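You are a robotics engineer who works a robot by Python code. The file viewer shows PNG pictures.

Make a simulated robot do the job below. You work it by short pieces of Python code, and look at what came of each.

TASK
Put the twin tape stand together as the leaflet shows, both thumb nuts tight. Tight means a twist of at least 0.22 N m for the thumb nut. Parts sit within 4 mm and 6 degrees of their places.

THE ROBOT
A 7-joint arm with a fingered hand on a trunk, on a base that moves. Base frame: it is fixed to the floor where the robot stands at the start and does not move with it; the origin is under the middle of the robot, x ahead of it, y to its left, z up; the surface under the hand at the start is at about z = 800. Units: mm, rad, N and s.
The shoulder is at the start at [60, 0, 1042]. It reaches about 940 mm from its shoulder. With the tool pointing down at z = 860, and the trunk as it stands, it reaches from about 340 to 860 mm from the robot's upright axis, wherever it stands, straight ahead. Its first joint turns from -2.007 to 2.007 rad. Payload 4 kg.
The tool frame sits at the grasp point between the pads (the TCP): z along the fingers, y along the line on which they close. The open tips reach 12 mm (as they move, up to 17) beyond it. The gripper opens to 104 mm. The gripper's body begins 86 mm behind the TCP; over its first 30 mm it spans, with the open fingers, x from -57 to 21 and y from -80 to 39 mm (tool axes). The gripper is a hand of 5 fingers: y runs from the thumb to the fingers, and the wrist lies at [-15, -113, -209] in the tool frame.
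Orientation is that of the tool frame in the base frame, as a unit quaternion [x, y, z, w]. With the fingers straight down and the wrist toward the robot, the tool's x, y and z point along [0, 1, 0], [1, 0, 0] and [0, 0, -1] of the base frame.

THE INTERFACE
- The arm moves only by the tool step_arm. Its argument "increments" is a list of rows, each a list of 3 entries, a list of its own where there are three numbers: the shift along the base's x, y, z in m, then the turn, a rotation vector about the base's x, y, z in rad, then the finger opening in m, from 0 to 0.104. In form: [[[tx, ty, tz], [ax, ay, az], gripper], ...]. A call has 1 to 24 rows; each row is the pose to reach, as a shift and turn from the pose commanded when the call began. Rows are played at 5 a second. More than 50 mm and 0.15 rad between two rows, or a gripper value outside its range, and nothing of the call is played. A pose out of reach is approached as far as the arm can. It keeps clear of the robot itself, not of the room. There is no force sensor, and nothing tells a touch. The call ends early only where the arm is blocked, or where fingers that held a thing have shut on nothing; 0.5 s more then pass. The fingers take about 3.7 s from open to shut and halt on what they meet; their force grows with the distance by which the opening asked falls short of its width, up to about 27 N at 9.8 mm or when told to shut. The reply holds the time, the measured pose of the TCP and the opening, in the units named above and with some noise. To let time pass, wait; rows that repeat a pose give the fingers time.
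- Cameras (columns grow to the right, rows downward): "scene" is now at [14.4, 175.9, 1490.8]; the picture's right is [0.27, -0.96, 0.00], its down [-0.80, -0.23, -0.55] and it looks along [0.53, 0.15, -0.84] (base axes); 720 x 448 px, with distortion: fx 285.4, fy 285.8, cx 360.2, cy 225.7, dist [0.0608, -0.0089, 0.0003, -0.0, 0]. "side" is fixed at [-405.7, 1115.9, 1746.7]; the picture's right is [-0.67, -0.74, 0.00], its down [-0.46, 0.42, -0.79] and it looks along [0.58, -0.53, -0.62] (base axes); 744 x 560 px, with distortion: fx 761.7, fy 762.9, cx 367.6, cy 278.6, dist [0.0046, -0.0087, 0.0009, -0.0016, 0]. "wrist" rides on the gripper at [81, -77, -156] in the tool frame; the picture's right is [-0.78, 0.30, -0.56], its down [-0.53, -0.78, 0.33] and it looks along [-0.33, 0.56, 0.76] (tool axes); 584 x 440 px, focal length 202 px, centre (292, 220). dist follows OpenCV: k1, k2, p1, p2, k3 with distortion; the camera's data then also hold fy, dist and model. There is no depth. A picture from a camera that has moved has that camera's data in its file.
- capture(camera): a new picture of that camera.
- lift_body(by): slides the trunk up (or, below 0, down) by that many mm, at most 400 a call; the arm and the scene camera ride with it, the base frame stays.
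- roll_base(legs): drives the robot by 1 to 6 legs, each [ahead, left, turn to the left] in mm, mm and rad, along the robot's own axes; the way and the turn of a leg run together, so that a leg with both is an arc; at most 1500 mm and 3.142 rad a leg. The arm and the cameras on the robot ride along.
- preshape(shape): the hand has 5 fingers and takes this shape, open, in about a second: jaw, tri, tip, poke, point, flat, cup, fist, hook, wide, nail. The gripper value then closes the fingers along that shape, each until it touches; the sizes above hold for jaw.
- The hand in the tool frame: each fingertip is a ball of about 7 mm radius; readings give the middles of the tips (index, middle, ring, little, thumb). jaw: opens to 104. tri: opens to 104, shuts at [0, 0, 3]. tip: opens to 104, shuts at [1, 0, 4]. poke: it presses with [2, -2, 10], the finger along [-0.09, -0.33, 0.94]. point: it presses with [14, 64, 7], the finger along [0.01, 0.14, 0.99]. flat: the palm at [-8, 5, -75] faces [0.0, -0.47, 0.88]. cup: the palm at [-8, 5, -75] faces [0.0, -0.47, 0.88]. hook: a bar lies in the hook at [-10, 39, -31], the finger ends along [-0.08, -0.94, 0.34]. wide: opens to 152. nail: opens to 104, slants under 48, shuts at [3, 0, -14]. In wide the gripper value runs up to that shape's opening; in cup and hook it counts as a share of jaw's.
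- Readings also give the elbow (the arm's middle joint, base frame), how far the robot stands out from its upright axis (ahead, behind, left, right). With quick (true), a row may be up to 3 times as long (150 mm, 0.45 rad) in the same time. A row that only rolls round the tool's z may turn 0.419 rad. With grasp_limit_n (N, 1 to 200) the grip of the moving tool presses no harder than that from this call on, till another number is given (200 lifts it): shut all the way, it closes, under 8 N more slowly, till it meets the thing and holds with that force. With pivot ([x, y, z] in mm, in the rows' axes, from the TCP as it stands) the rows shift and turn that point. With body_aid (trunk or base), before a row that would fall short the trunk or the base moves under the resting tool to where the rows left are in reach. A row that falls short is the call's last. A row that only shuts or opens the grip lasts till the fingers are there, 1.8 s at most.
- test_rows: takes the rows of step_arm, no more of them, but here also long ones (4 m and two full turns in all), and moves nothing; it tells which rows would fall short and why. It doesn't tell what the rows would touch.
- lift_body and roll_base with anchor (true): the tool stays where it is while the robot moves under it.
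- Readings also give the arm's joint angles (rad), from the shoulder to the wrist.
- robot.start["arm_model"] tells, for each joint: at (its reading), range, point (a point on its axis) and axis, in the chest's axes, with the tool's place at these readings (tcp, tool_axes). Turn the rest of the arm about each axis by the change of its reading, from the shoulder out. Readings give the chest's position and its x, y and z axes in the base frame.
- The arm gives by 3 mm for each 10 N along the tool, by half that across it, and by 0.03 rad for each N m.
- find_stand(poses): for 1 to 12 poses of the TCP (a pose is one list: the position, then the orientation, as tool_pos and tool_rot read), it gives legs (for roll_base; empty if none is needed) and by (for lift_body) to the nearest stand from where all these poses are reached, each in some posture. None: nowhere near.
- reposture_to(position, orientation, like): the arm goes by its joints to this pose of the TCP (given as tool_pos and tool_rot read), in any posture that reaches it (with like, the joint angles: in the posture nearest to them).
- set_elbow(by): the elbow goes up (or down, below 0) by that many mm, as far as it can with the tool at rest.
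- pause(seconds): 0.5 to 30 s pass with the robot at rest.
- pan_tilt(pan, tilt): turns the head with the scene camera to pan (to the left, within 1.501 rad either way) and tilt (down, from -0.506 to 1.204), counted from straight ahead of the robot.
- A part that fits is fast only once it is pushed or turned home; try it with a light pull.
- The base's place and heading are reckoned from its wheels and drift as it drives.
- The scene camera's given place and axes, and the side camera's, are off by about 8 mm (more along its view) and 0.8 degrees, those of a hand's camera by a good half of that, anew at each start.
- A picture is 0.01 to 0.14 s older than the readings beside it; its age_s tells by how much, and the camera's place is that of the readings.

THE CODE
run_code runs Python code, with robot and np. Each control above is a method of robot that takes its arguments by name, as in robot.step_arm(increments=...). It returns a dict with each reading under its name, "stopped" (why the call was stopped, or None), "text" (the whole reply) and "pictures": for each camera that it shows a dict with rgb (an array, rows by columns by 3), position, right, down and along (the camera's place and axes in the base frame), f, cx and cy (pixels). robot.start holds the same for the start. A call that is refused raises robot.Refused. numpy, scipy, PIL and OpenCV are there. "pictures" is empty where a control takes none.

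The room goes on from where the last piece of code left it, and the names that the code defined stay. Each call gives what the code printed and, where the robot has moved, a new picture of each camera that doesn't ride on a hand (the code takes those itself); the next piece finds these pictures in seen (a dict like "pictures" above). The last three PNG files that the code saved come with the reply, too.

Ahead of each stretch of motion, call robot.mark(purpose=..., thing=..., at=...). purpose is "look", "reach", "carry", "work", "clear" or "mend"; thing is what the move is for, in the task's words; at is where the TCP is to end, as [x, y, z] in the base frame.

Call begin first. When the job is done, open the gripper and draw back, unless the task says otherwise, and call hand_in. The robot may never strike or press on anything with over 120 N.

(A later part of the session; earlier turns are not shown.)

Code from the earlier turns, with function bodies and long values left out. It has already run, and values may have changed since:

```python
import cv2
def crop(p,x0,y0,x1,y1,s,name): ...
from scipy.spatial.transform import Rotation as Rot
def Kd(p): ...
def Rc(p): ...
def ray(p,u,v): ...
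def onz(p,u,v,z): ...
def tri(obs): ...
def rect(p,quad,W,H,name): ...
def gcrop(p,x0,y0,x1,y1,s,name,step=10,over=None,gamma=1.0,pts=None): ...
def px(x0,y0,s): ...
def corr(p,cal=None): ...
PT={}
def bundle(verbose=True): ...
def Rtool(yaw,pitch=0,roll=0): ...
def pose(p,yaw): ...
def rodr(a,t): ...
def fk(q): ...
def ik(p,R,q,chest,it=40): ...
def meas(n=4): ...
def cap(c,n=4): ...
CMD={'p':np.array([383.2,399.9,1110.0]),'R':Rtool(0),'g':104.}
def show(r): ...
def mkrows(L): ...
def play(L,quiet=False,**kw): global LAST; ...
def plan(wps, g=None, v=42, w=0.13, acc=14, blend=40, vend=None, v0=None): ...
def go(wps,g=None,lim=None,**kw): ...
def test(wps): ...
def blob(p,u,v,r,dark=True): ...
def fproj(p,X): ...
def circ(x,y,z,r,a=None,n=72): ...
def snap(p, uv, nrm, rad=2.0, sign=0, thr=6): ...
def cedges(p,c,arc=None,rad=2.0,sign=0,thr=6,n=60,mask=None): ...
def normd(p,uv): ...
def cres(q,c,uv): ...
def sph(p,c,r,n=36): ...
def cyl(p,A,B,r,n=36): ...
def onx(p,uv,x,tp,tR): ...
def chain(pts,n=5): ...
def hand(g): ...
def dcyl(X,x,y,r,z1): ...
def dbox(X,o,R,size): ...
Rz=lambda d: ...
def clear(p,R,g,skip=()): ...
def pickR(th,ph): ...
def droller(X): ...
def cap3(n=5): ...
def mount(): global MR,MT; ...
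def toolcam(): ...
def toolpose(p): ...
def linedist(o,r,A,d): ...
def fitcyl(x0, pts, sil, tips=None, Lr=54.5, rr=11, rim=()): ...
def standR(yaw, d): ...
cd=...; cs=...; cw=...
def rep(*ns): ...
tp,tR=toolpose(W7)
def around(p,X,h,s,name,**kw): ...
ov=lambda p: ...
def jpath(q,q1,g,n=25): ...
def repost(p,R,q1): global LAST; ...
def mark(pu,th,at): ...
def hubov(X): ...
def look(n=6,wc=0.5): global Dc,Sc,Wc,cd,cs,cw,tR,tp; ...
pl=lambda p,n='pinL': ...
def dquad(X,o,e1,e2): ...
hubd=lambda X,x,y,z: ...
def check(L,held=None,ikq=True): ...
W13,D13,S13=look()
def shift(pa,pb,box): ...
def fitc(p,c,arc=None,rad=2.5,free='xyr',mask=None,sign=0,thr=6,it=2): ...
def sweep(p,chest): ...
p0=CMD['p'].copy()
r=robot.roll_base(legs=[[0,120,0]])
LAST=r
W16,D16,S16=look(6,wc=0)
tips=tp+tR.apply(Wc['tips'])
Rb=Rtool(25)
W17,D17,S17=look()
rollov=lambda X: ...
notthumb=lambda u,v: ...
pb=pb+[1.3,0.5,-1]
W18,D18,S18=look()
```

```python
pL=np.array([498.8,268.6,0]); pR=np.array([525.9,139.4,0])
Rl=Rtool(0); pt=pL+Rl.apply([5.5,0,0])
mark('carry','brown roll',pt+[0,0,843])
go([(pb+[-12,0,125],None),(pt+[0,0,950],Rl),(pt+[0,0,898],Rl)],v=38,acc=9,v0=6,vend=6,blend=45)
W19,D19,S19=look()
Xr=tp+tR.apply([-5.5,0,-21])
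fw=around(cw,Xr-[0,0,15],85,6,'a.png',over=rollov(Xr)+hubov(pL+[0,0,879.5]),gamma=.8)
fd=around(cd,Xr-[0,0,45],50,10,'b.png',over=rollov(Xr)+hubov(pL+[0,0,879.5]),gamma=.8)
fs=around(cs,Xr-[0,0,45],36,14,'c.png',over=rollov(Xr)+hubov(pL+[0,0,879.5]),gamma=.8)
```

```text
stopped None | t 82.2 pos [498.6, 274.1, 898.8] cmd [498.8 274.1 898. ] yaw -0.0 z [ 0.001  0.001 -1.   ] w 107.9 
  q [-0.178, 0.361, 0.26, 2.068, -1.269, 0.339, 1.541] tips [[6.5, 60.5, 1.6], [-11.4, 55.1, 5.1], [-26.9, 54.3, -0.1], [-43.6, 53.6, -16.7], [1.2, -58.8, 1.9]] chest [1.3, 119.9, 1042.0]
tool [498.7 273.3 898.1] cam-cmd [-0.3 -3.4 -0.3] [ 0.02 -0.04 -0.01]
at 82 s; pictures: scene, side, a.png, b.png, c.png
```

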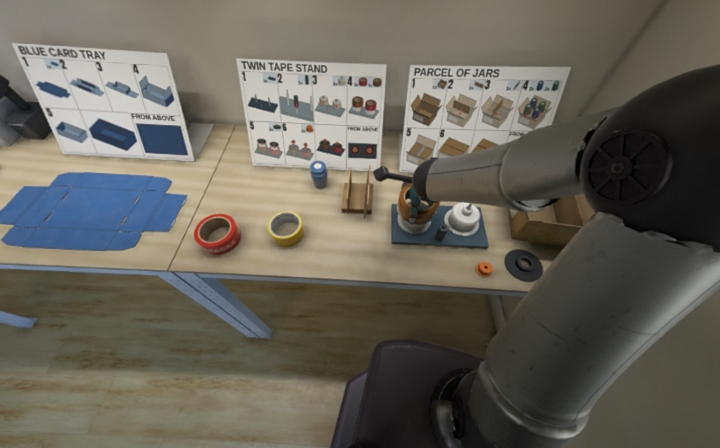

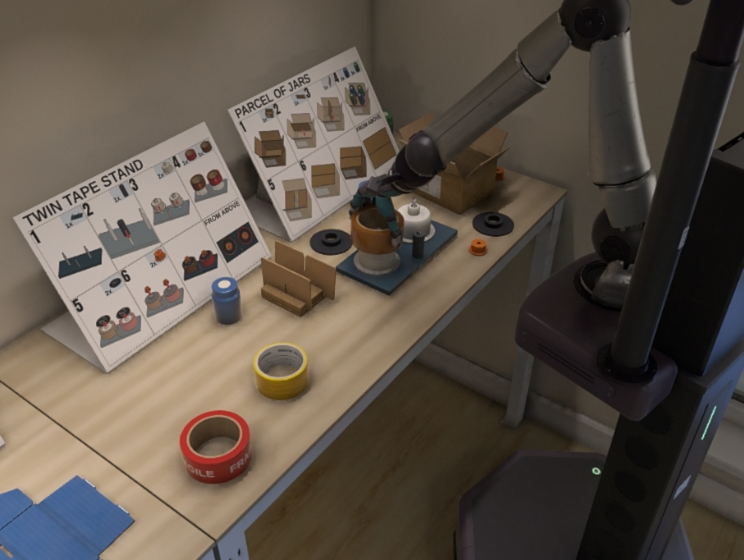

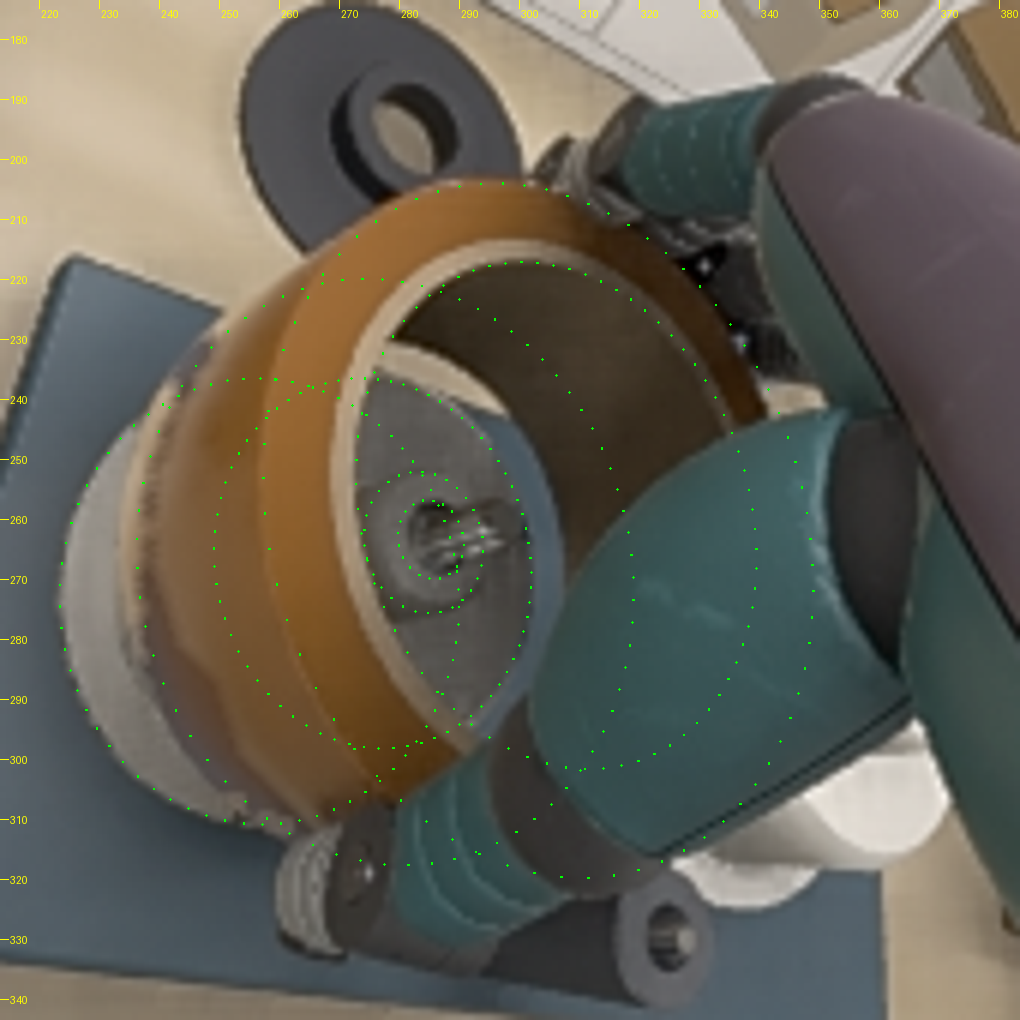

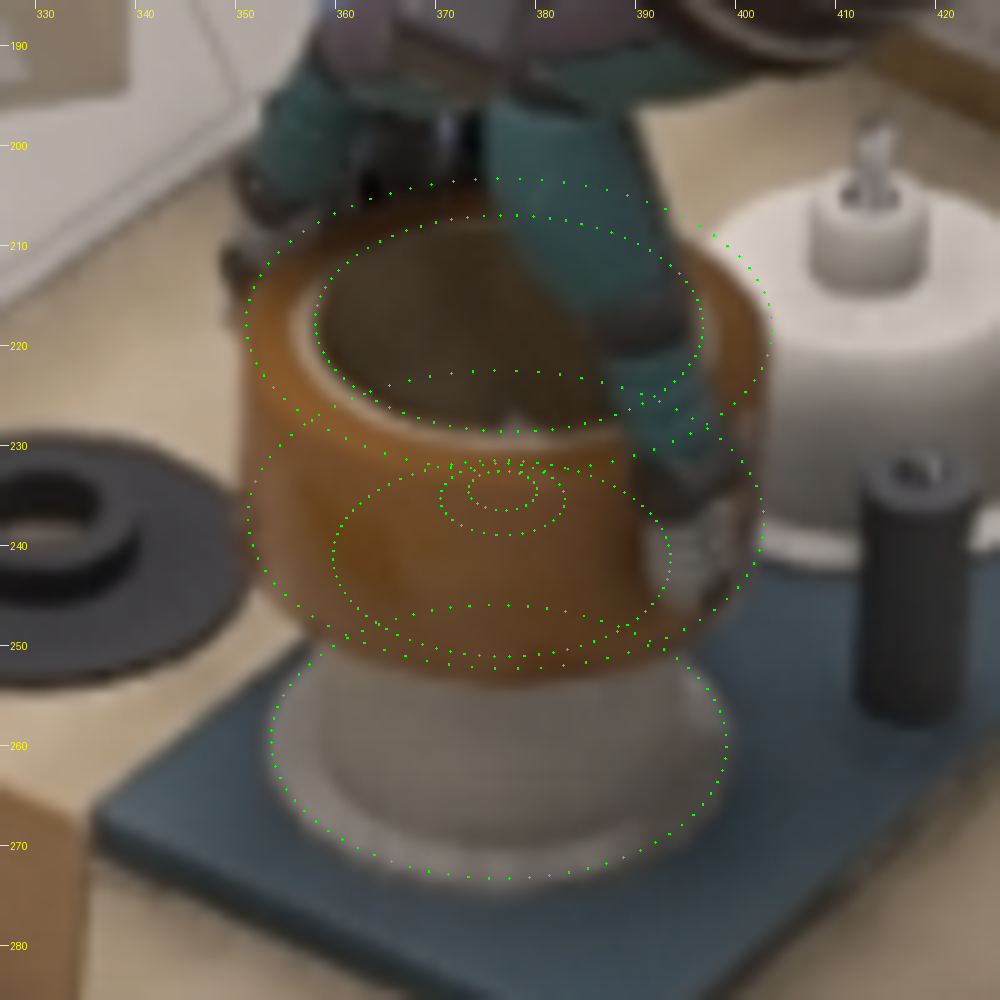

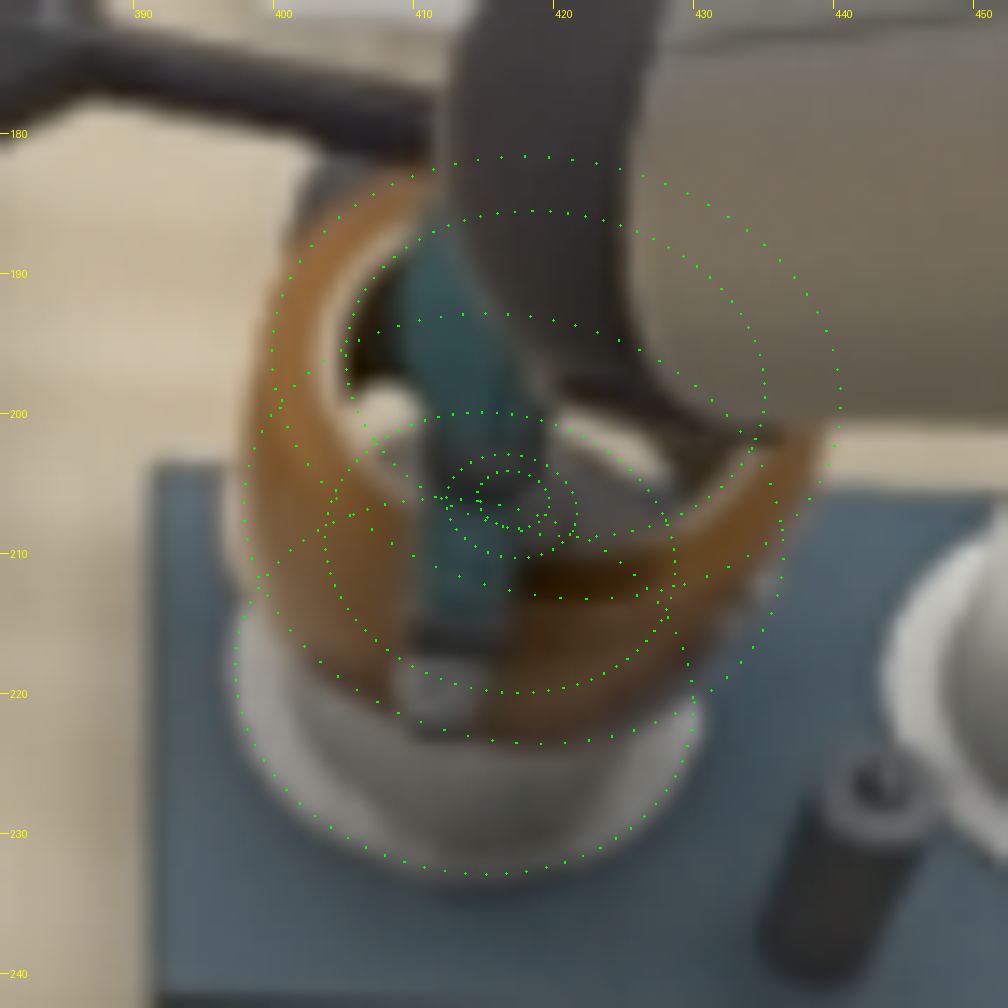

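```python
from matplotlib.path import Path as MP
```

```text
Traceback (most recent call last):
  File "code54", line 2, in <module>
    from matplotlib.path import Path as MP
ModuleNotFoundError: No module named 'matplotlib'
at 82 s; pictures: none, as the robot has not moved
```

```python
def outside(*polys):
    ps=[np.float32(p) for p in polys]; return lambda u,v: all(cv2.pointPolygonTest(p,(float(u),float(v)),False)<0 for p in ps)
mwide=outside([(255,305),(275,303),(290,292),(298,280),(308,258),(330,239),(333,205),(296,203),(296,180),(584,180),(584,440),(255,440)])
def rollfit(Wv,X,hub):
    top=fitc(Wv,[*X,37.8],sign=1,mask=mwide,rad=3,free='xyz'); print('top',top)
    t=top[0]; bi=fitc(Wv,[t[0],t[1],t[2]-47,37.8],arc=(130,180),sign=-1,mask=mwide,rad=3,free='xy'); print('bottom in',bi)
    print('bottom out',fitc(Wv,[t[0],t[1],t[2]-47,51.3],arc=(0,65),mask=mwide,rad=2.5,free='xy'))
    if hub is not None:
        print('flange',fitc(Wv,[hub[0],hub[1],818,47],arc=(0,65),sign=-1,rad=3,free='xy'))
        print('hub far',fitc(Wv,[hub[0],hub[1],863,33.5],arc=(115,180),rad=3,free='xy'))
rollfit(W17,[515,706.2,846],None); rollfit(W18,[514,707,846],None); rollfit(W19,Xr,pL)
```

```text
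top (array([515.13211997, 706.22240188, 845.87003474,  37.8       ]), 81, 0.08)
bottom in (array([514.85381787, 706.56958509, 798.87003474,  37.8       ]), 33, 0.08)
bottom out (array([514.48770076, 706.72268032, 798.87003474,  51.3       ]), 31, 0.1)
top (array([514.7161179 , 706.89210325, 845.35505029,  37.8       ]), 49, 0.07)
bottom in (array([514.06214585, 707.24562279, 798.35505029,  37.8       ]), 18, 0.06)
bottom out (array([513.97771127, 707.33972163, 798.35505029,  51.3       ]), 19, 0.07)
top (array([498.42610894, 268.07069248, 919.44369959,  37.8       ]), 54, 0.07)
bottom in (array([497.94608268, 271.71863525, 872.44369959,  37.8       ]), 20, 0.07)
bottom out (array([496.68929328, 266.6695245 , 872.44369959,  51.3       ]), 30, 0.48)
flange (array([499.75807025, 267.40962892, 818.        ,  47.        ]), 42, 0.15)
hub far (array([500.10323754, 267.70349452, 863.        ,  33.5       ]), 34, 0.26)
at 82 s; pictures: none, as the robot has not moved
```

```python
p=CMD['p']+[1.2,-0.6,0]; R=CMD['R']
def intool(X): return tR.inv().apply(np.array(X[:3])-tp)
t0=intool([498.43,268.07,919.44])
play([(p+[0,0,-d],R,0) for d in (3,7,11,15,20,25)])
look(3); t1=intool(fitc(Wc,[*(tp+tR.apply(t0)),37.8],sign=1,mask=mwide,rad=3,free='xyz')[0]); print(t0,t1)
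if np.linalg.norm(t1-t0)<2 and LAST['tool_pos'][2]-CMD['p'][2]<2.5:
    p[2]=844.5; go([(p,None)],v=10,acc=4,v0=7)
    look(4); t1=fitc(Wc,[*(tp+tR.apply(t0)),37.8],sign=1,mask=mwide,rad=3,free='xyz'); print(t1,intool(t1[0]))
Xr=tp+tR.apply(t0)
fw=around(cw,Xr-[0,0,15],85,6,'a.png',over=rollov(Xr),gamma=.8)
fd=around(cd,Xr-[0,0,25],50,10,'b.png',over=rollov(Xr),gamma=.8)
```

```text
stopped None | t 84.0 pos [499.6, 272.5, 874.6] cmd [500.  273.5 873. ] yaw 0.0 z [ 0.001 -0.001 -1.   ] w 107.1 
  q [-0.239, 0.419, 0.187, 2.075, -1.461, 0.307, 1.744] tips [[5.7, 59.4, 2.3], [-11.4, 55.1, 5.1], [-26.9, 54.3, -0.1], [-43.6, 53.6, -16.7], [-0.5, -61.0, -0.2]] chest [1.4, 119.9, 1042.0]
tool [499.9 272.7 873.7] cam-cmd [ 0.1 -2.   1.1] [-0.03 -0.06  0.05]
[ -5.17807938  -0.21646049 -21.31511247] [ -5.39160704  -0.62688064 -20.18649617]
stopped None | t 85.4 pos [500.9, 272.2, 847.4] cmd [500.  273.5 844.5] yaw 0.0 z [ 0.001 -0.001 -1.   ] w 98.4 
  q [-0.269, 0.494, 0.154, 2.084, -1.731, 0.304, 2.023] tips [[5.5, 60.5, 1.2], [-11.1, 56.1, 4.0], [-26.9, 54.3, -0.1], [-43.6, 53.6, -16.7], [-0.3, -62.0, 0.4]] chest [1.3, 120.0, 1042.0]
tool [500.2 272.8 845.6] cam-cmd [-0.  -1.7  1.5] [-0.13 -0.07  0.15]
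(array([500.63541059, 267.99786804, 865.77599398,  37.8       ]), 65, 0.07) [ -4.80529222   0.43363555 -20.1725208 ]
at 85 s; pictures: scene, side, a.png, b.png
```

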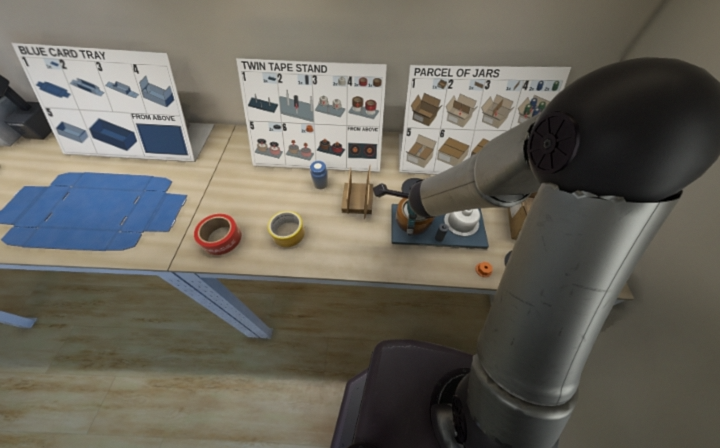

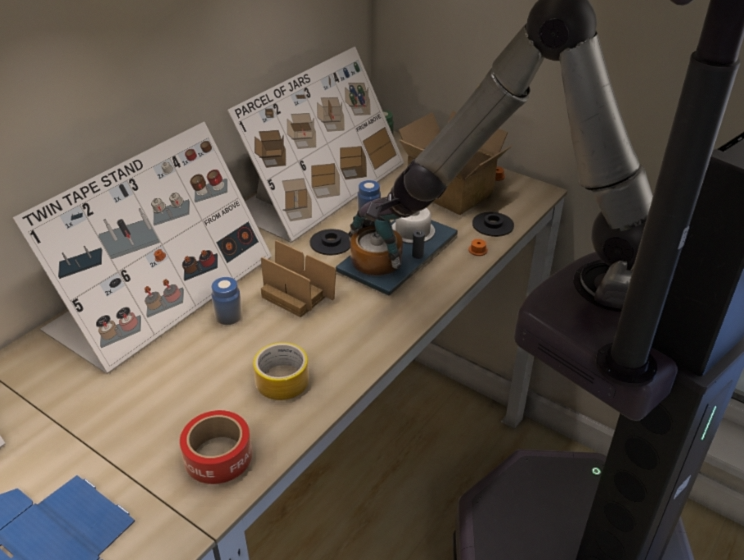

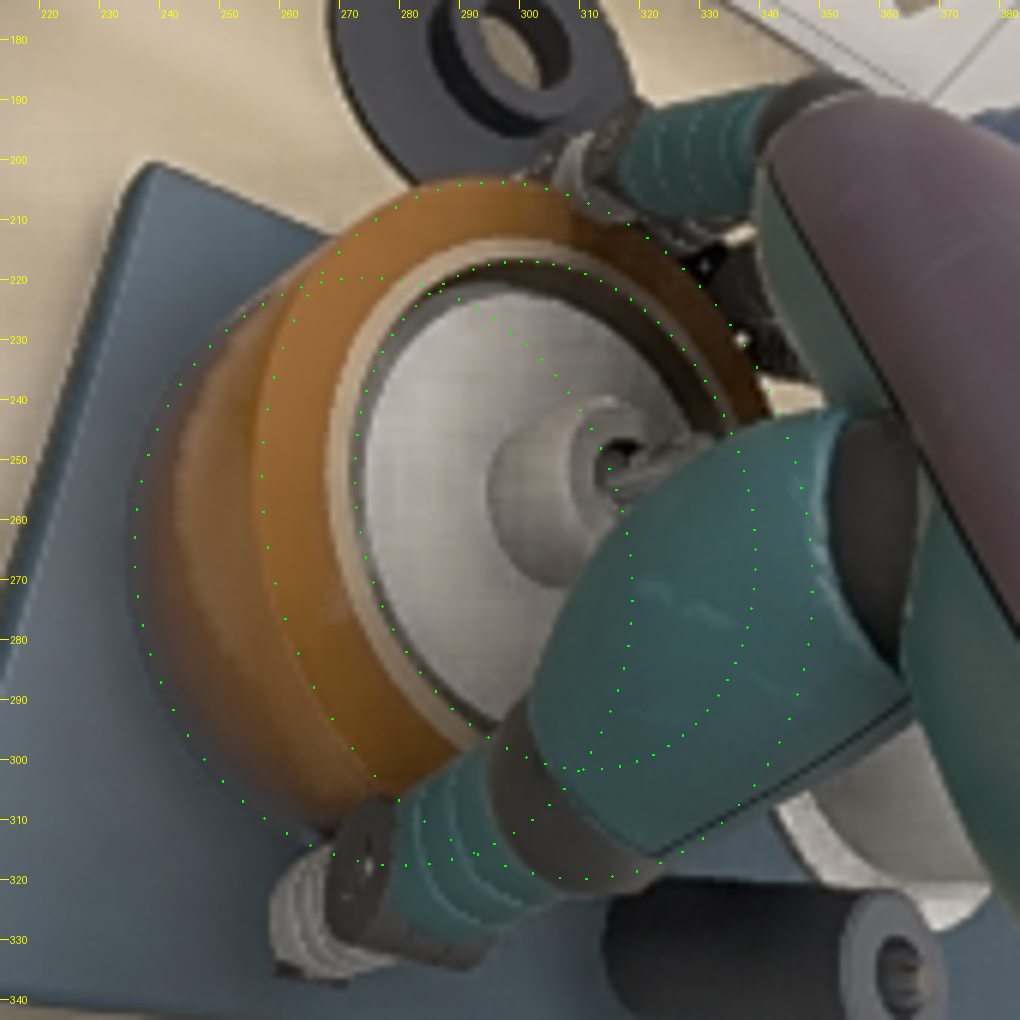

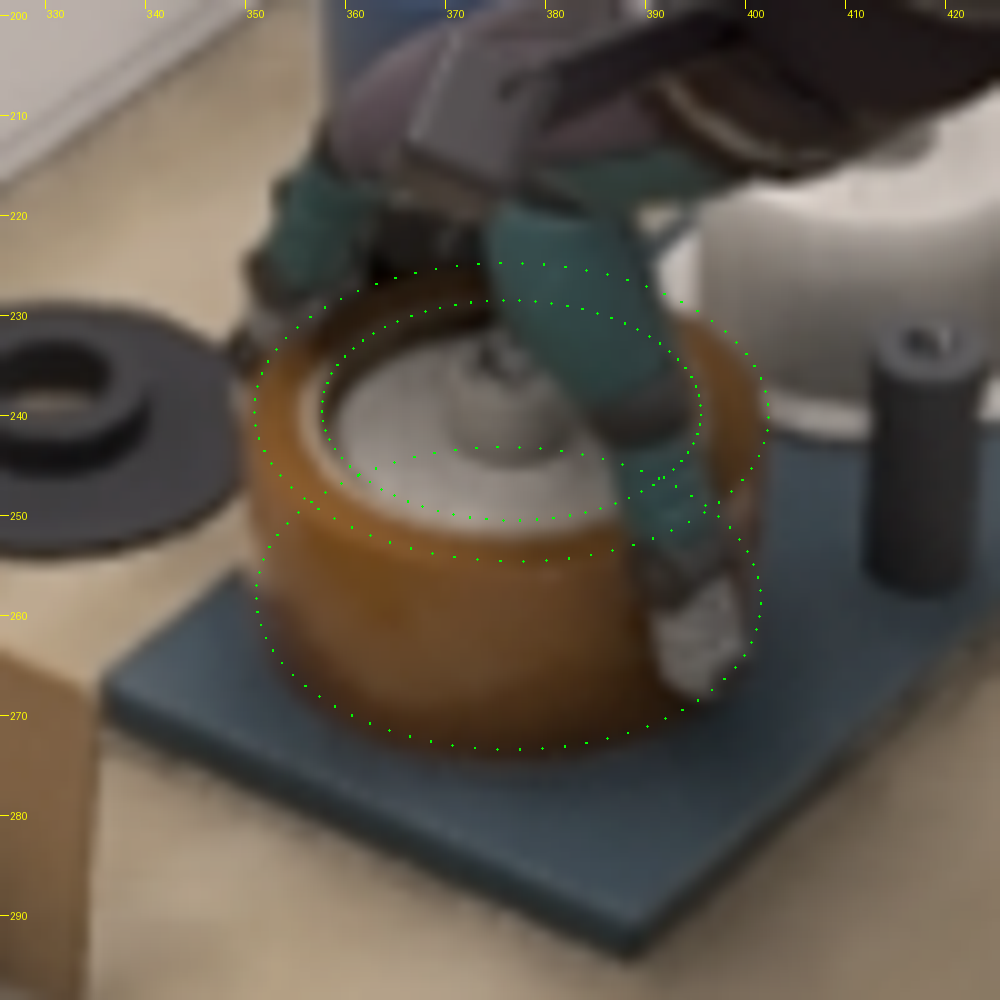

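```python
p0=CMD['p'].copy()
mark('clear','brown roll',p0+[0,0,90]); play([(p0,CMD['R'],124)],quiet=True)
Rb=Rtool(40); pb=PT['red']+Rb.apply([5.5,0,0])+[1,0.5,0]; pb[2]=825
mark('reach','red roll',pb)
go([(p0+[0,0,100],None),([400,520,935],20),(pb+[0,0,85],Rb),(pb+[0,0,45],Rb)],v=44,acc=12,blend=50,vend=8)
W20,D20,S20=look()
fw=around(cw,PT['red']-[0,0,10],85,6,'a.png',over=rollov(PT['red']),gamma=.8)
f=fitc(W20,[*PT['red'],37.8],sign=1,mask=mwide,rad=4,free='xyz');print(f)
fd=around(cd,pL+[0,0,850],50,10,'b.png',over=rollov(pL+[0,0,866]),gamma=.8)
```

```text
stopped None | t 91.5 pos [308.2, 778.8, 870.1] cmd [307.1 778.7 870. ] yaw 39.8 z [ 0.002 -0.001 -1.   ] w 123.5 
  q [-1.0, 1.026, 0.569, 1.094, -1.206, 0.815, 1.246] tips [[6.2, 68.9, -2.1], [-10.1, 68.8, -2.5], [-27.0, 69.7, -6.1], [-43.0, 65.6, -25.1], [-0.2, -69.3, -4.7]] chest [1.8, 120.9, 1041.1]
tool [307.2 778.3 869.9] cam-cmd [-0.4 -1.6 -0.3] [ 0.04  0.   -0.07]
(array([310.11636557, 774.1851141 , 845.87335146,  37.8       ]), 80, 0.06)
at 92 s; pictures: scene, side, a.png, b.png
```

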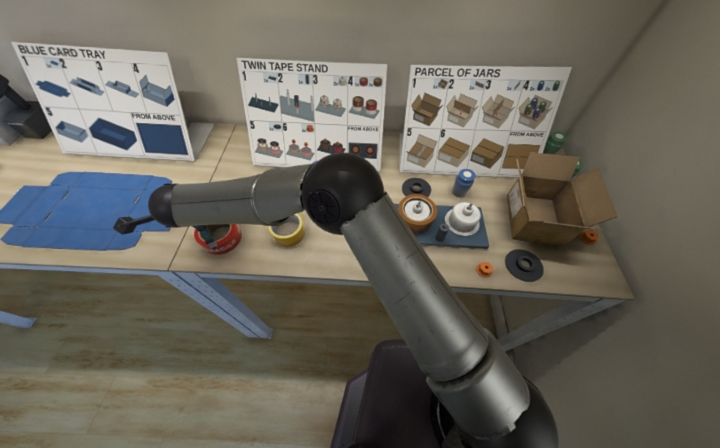

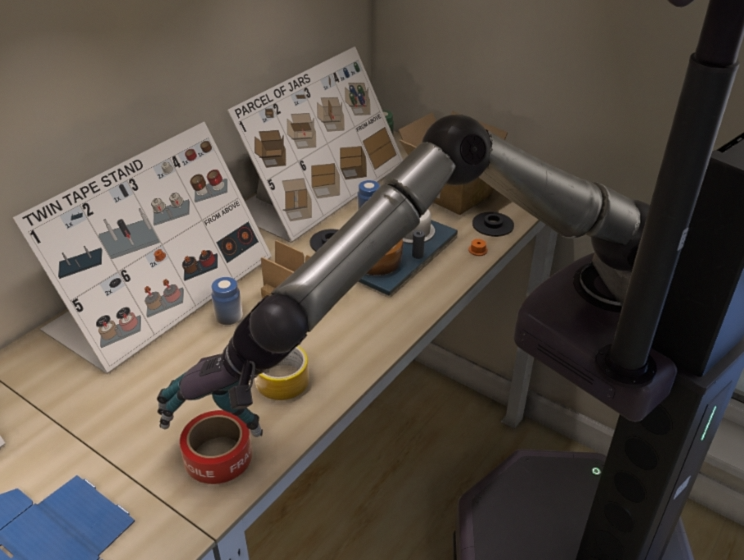

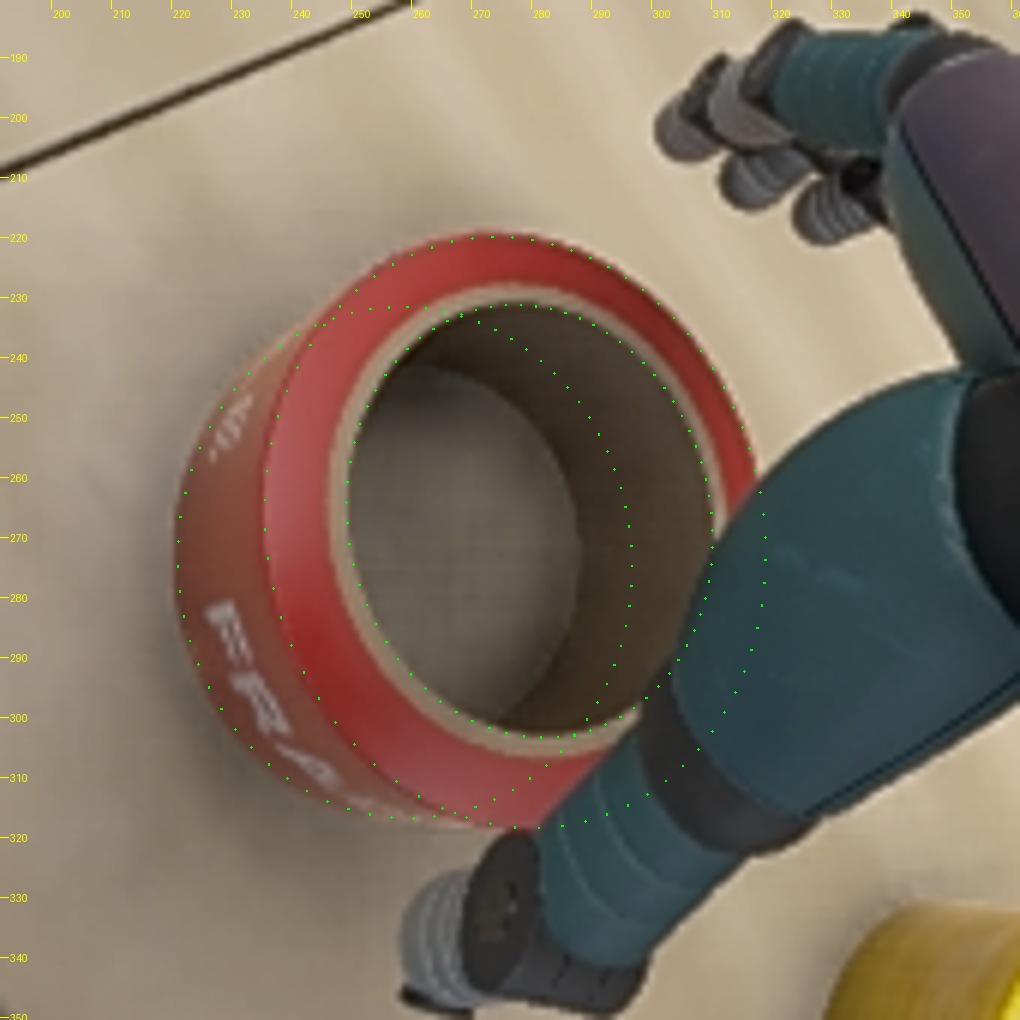

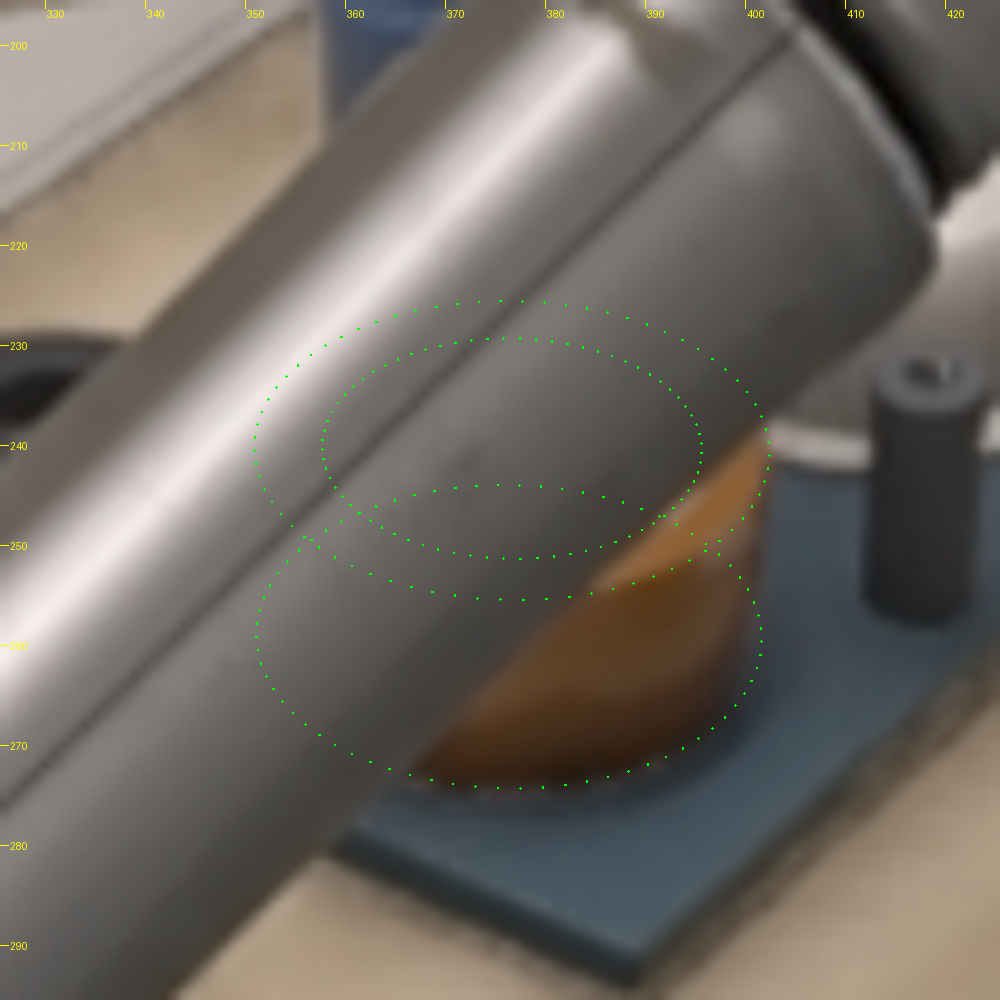

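```python
go([(pb,None)],v=14,acc=5,v0=9)
play([(pb,Rb,0)],grasp_limit_n=14)
assert 95<LAST['width']<112
Rl=Rtool(-11); pt=pR+Rl.apply([5.3,0,0])+[0.5,0,0]
mark('carry','red roll',pt+[0,0,845])
go([(pb+[0,0,110],None),([430,400,952],10),(pt+[0,0,952],Rl),(pt+[0,0,898],Rl)],v=42,acc=9,v0=6,vend=6,blend=45)
W21,D21,S21=look()
Xr=tp+tR.apply([-5.3,0,-21])
fw=around(cw,Xr-[0,0,15],85,6,'a.png',over=rollov(Xr)+hubov(pR+[0,0,879.5]),gamma=.8)
fd=around(cd,Xr-[0,0,45],50,10,'b.png',over=rollov(Xr)+hubov(pR+[0,0,879.5]),gamma=.8)
rollfit(W21,Xr,pR)
```

```text
stopped None | t 92.9 pos [308.1, 779.1, 826.5] cmd [307.1 778.7 825. ] yaw 39.7 z [ 0.003  0.001 -1.   ] w 123.5 
  q [-1.026, 1.087, 0.513, 1.103, -1.248, 0.749, 1.319] tips [[6.2, 68.9, -2.1], [-10.1, 68.8, -2.5], [-27.0, 69.7, -6.1], [-43.0, 65.6, -25.1], [-0.2, -69.3, -4.7]] chest [1.8, 120.9, 1041.1]
stopped None | t 94.9 pos [306.3, 778.0, 827.2] cmd [307.1 778.7 825. ] yaw 39.8 z [-0.001  0.003 -1.   ] w 109.0 
  q [-1.025, 1.087, 0.515, 1.101, -1.246, 0.75, 1.316] tips [[5.8, 60.9, 1.0], [-10.8, 56.5, 3.9], [-27.3, 54.7, 0.3], [-43.9, 54.1, -16.5], [0.9, -58.2, 1.2]] chest [1.7, 120.7, 1041.1]
stopped None | t 101.6 pos [528.5, 143.8, 899.9] cmd [527.4 144.6 898. ] yaw -11.2 z [-0.002 -0.004 -1.   ] w 98.9 
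  q [-0.031, 0.354, 0.072, 2.061, -1.107, 0.222, 1.316] tips [[5.9, 62.7, -0.7], [-10.7, 58.1, 4.0], [-26.4, 54.3, -0.4], [-43.9, 54.1, -16.5], [1.1, -60.1, 0.7]] chest [2.5, 121.6, 1042.1]
tool [527.8 143.8 898.4] cam-cmd [ 0.5 -2.2 -0.3] [-0.4   0.07 -0.22]
top (array([529.22764017, 139.38407547, 917.65109078,  37.8       ]), 60, 0.08)
bottom in (array([529.1437252 , 140.77711149, 870.65109078,  37.8       ]), 20, 0.08)
bottom out (array([529.19705098, 140.6635512 , 870.65109078,  51.3       ]), 33, 0.15)
flange (array([527.25112146, 136.99658096, 818.        ,  47.        ]), 43, 0.13)
hub far (array([527.47255365, 138.05995247, 863.        ,  33.5       ]), 42, 0.22)
at 102 s; pictures: scene, side, a.png, b.png
```

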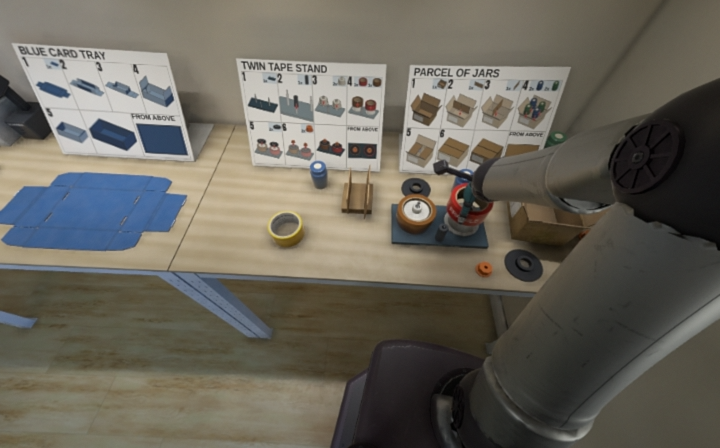

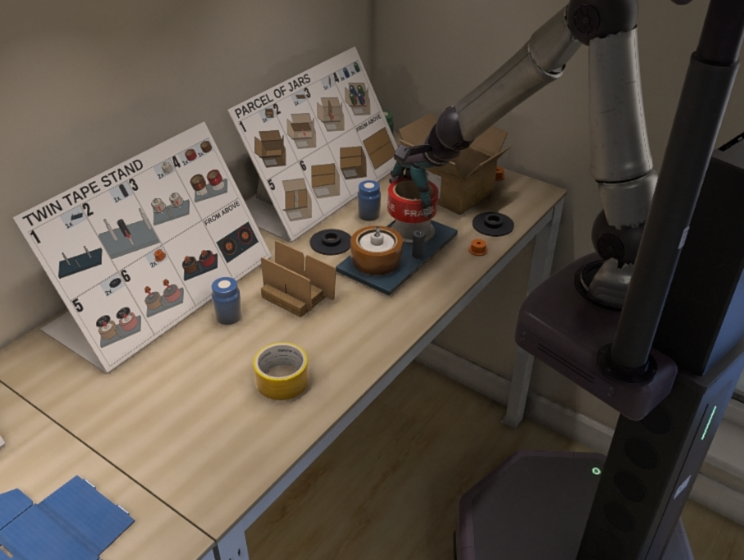

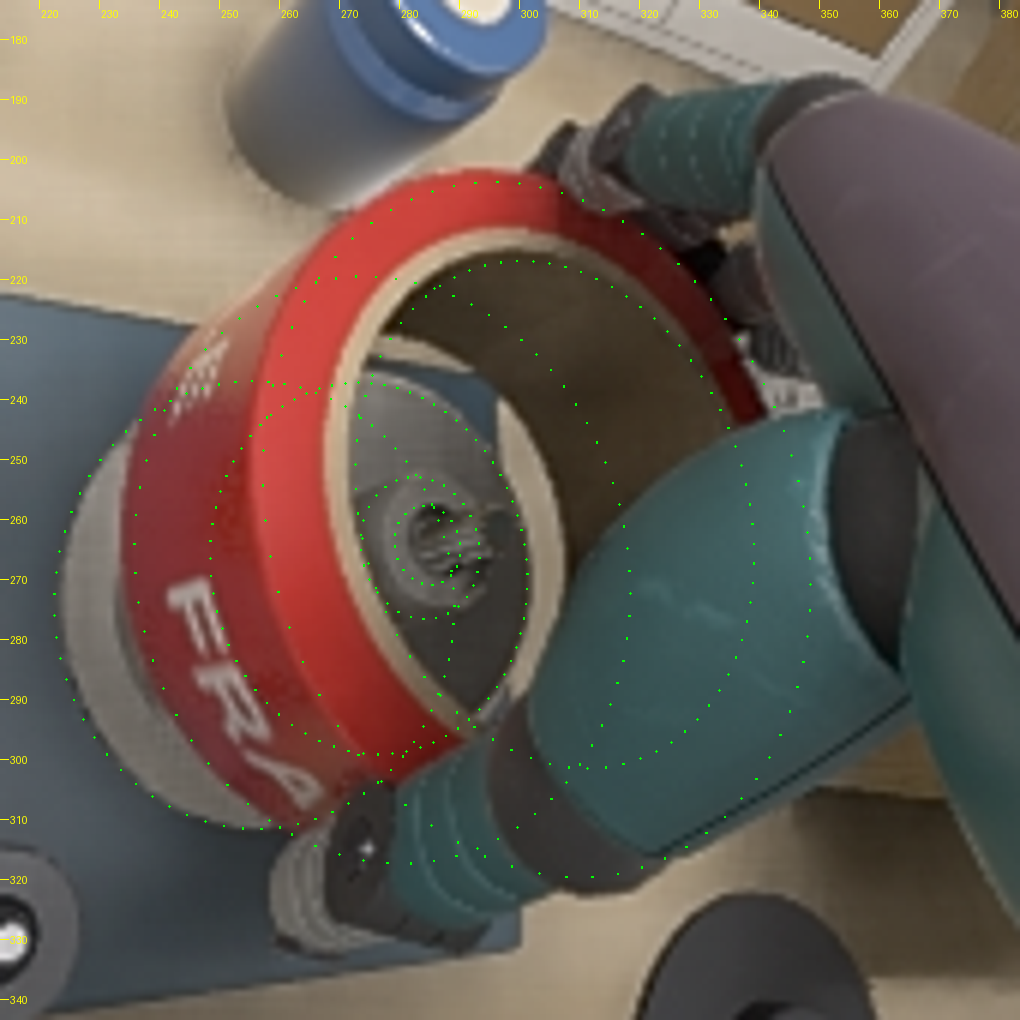

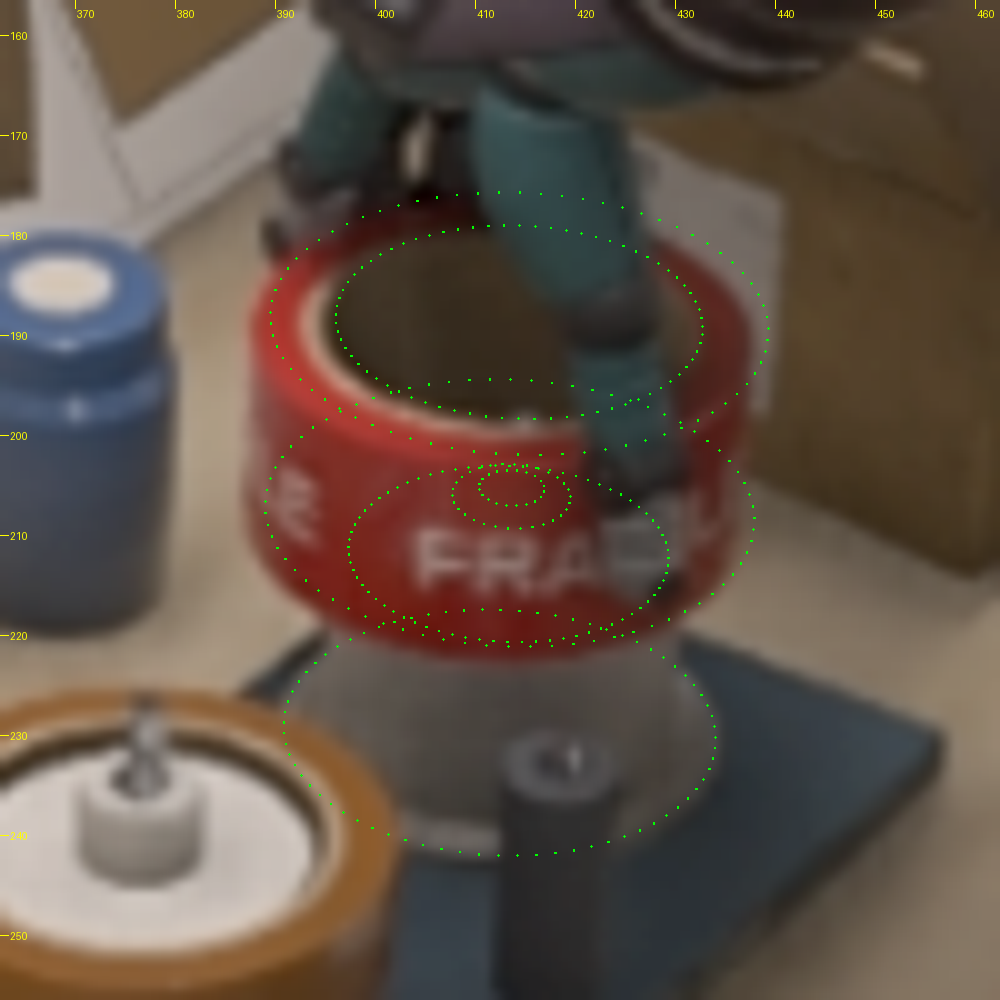

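```python
p=CMD['p']+[-1.7,-2.3,0]; R=Rot.from_euler('x',-1.1,degrees=True)*CMD['R']
t0=intool([529.23,139.38,917.65])
play([(p+[0,0,-d],R,0) for d in (1.5,5,9,13,18,23)])
look(3); t1=intool(fitc(Wc,[*(tp+tR.apply(t0)),37.8],sign=1,mask=mwide,rad=3,free='xyz')[0]); print(t0,t1)
if np.linalg.norm(t1-t0)<2 and LAST['tool_pos'][2]-CMD['p'][2]<3:
    p[2]=846; go([(p,None)],v=10,acc=4,v0=7)
    look(4); t1=fitc(Wc,[*(tp+tR.apply(t0)),37.8],sign=1,mask=mwide,rad=3,free='xyz'); print(t1,intool(t1[0]))
Xr=tp+tR.apply(t0)
fw=around(cw,Xr-[0,0,15],85,6,'a.png',over=rollov(Xr),gamma=.8)
dA=PT['discA']; discov=lambda X:[circ(*X,13.3,n=30),circ(*X,19.5,n=40),circ(X[0],X[1],X[2]-12,19.5,n=40),circ(X[0],X[1],X[2]-12,44)]
around(corr(W16),dA,32,14,'b.png',over=discov(dA),gamma=.6)
around(corr(W13),PT['discB'],70,7,'c.png',over=discov(PT['discB']),gamma=.6)
```

```text
stopped None | t 103.2 pos [527.9, 142.3, 875.9] cmd [525.7 142.3 875. ] yaw -11.1 z [-0.001 -0.021 -1.   ] w 98.2 
  q [-0.199, 0.41, -0.117, 2.079, -1.356, 0.152, 1.599] tips [[6.3, 64.0, 0.5], [-10.7, 58.1, 4.0], [-26.4, 54.3, -0.4], [-43.9, 54.1, -16.5], [1.1, -60.1, 0.7]] chest [2.6, 121.7, 1042.0]
tool [526.4 141.8 875.4] cam-cmd [ 0.4 -2.1  0.8] [-0.23 -0.   -0.08]
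[ -4.23895873   2.27679267 -19.22444673] [ -3.90945793   1.99255948 -19.28487211]
stopped None | t 104.6 pos [526.8, 141.8, 847.2] cmd [525.7 142.3 846. ] yaw -11.2 z [-0.001 -0.021 -1.   ] w 98.2 
  q [-0.178, 0.485, -0.094, 2.087, -1.895, 0.162, 2.149] tips [[6.3, 64.0, 0.5], [-10.7, 58.1, 4.0], [-26.4, 54.3, -0.4], [-43.9, 54.1, -16.5], [1.1, -60.1, 0.7]] chest [2.5, 121.6, 1041.8]
tool [526.2 141.8 846.3] cam-cmd [ 0.7 -1.5  0.2] [-0.1   0.04 -0.18]
(array([527.65763863, 137.6795841 , 865.31872113,  37.8       ]), 68, 0.08) [ -4.13554215   2.32981678 -18.88536228]
at 105 s; pictures: scene, side, a.png, b.png, c.png
```

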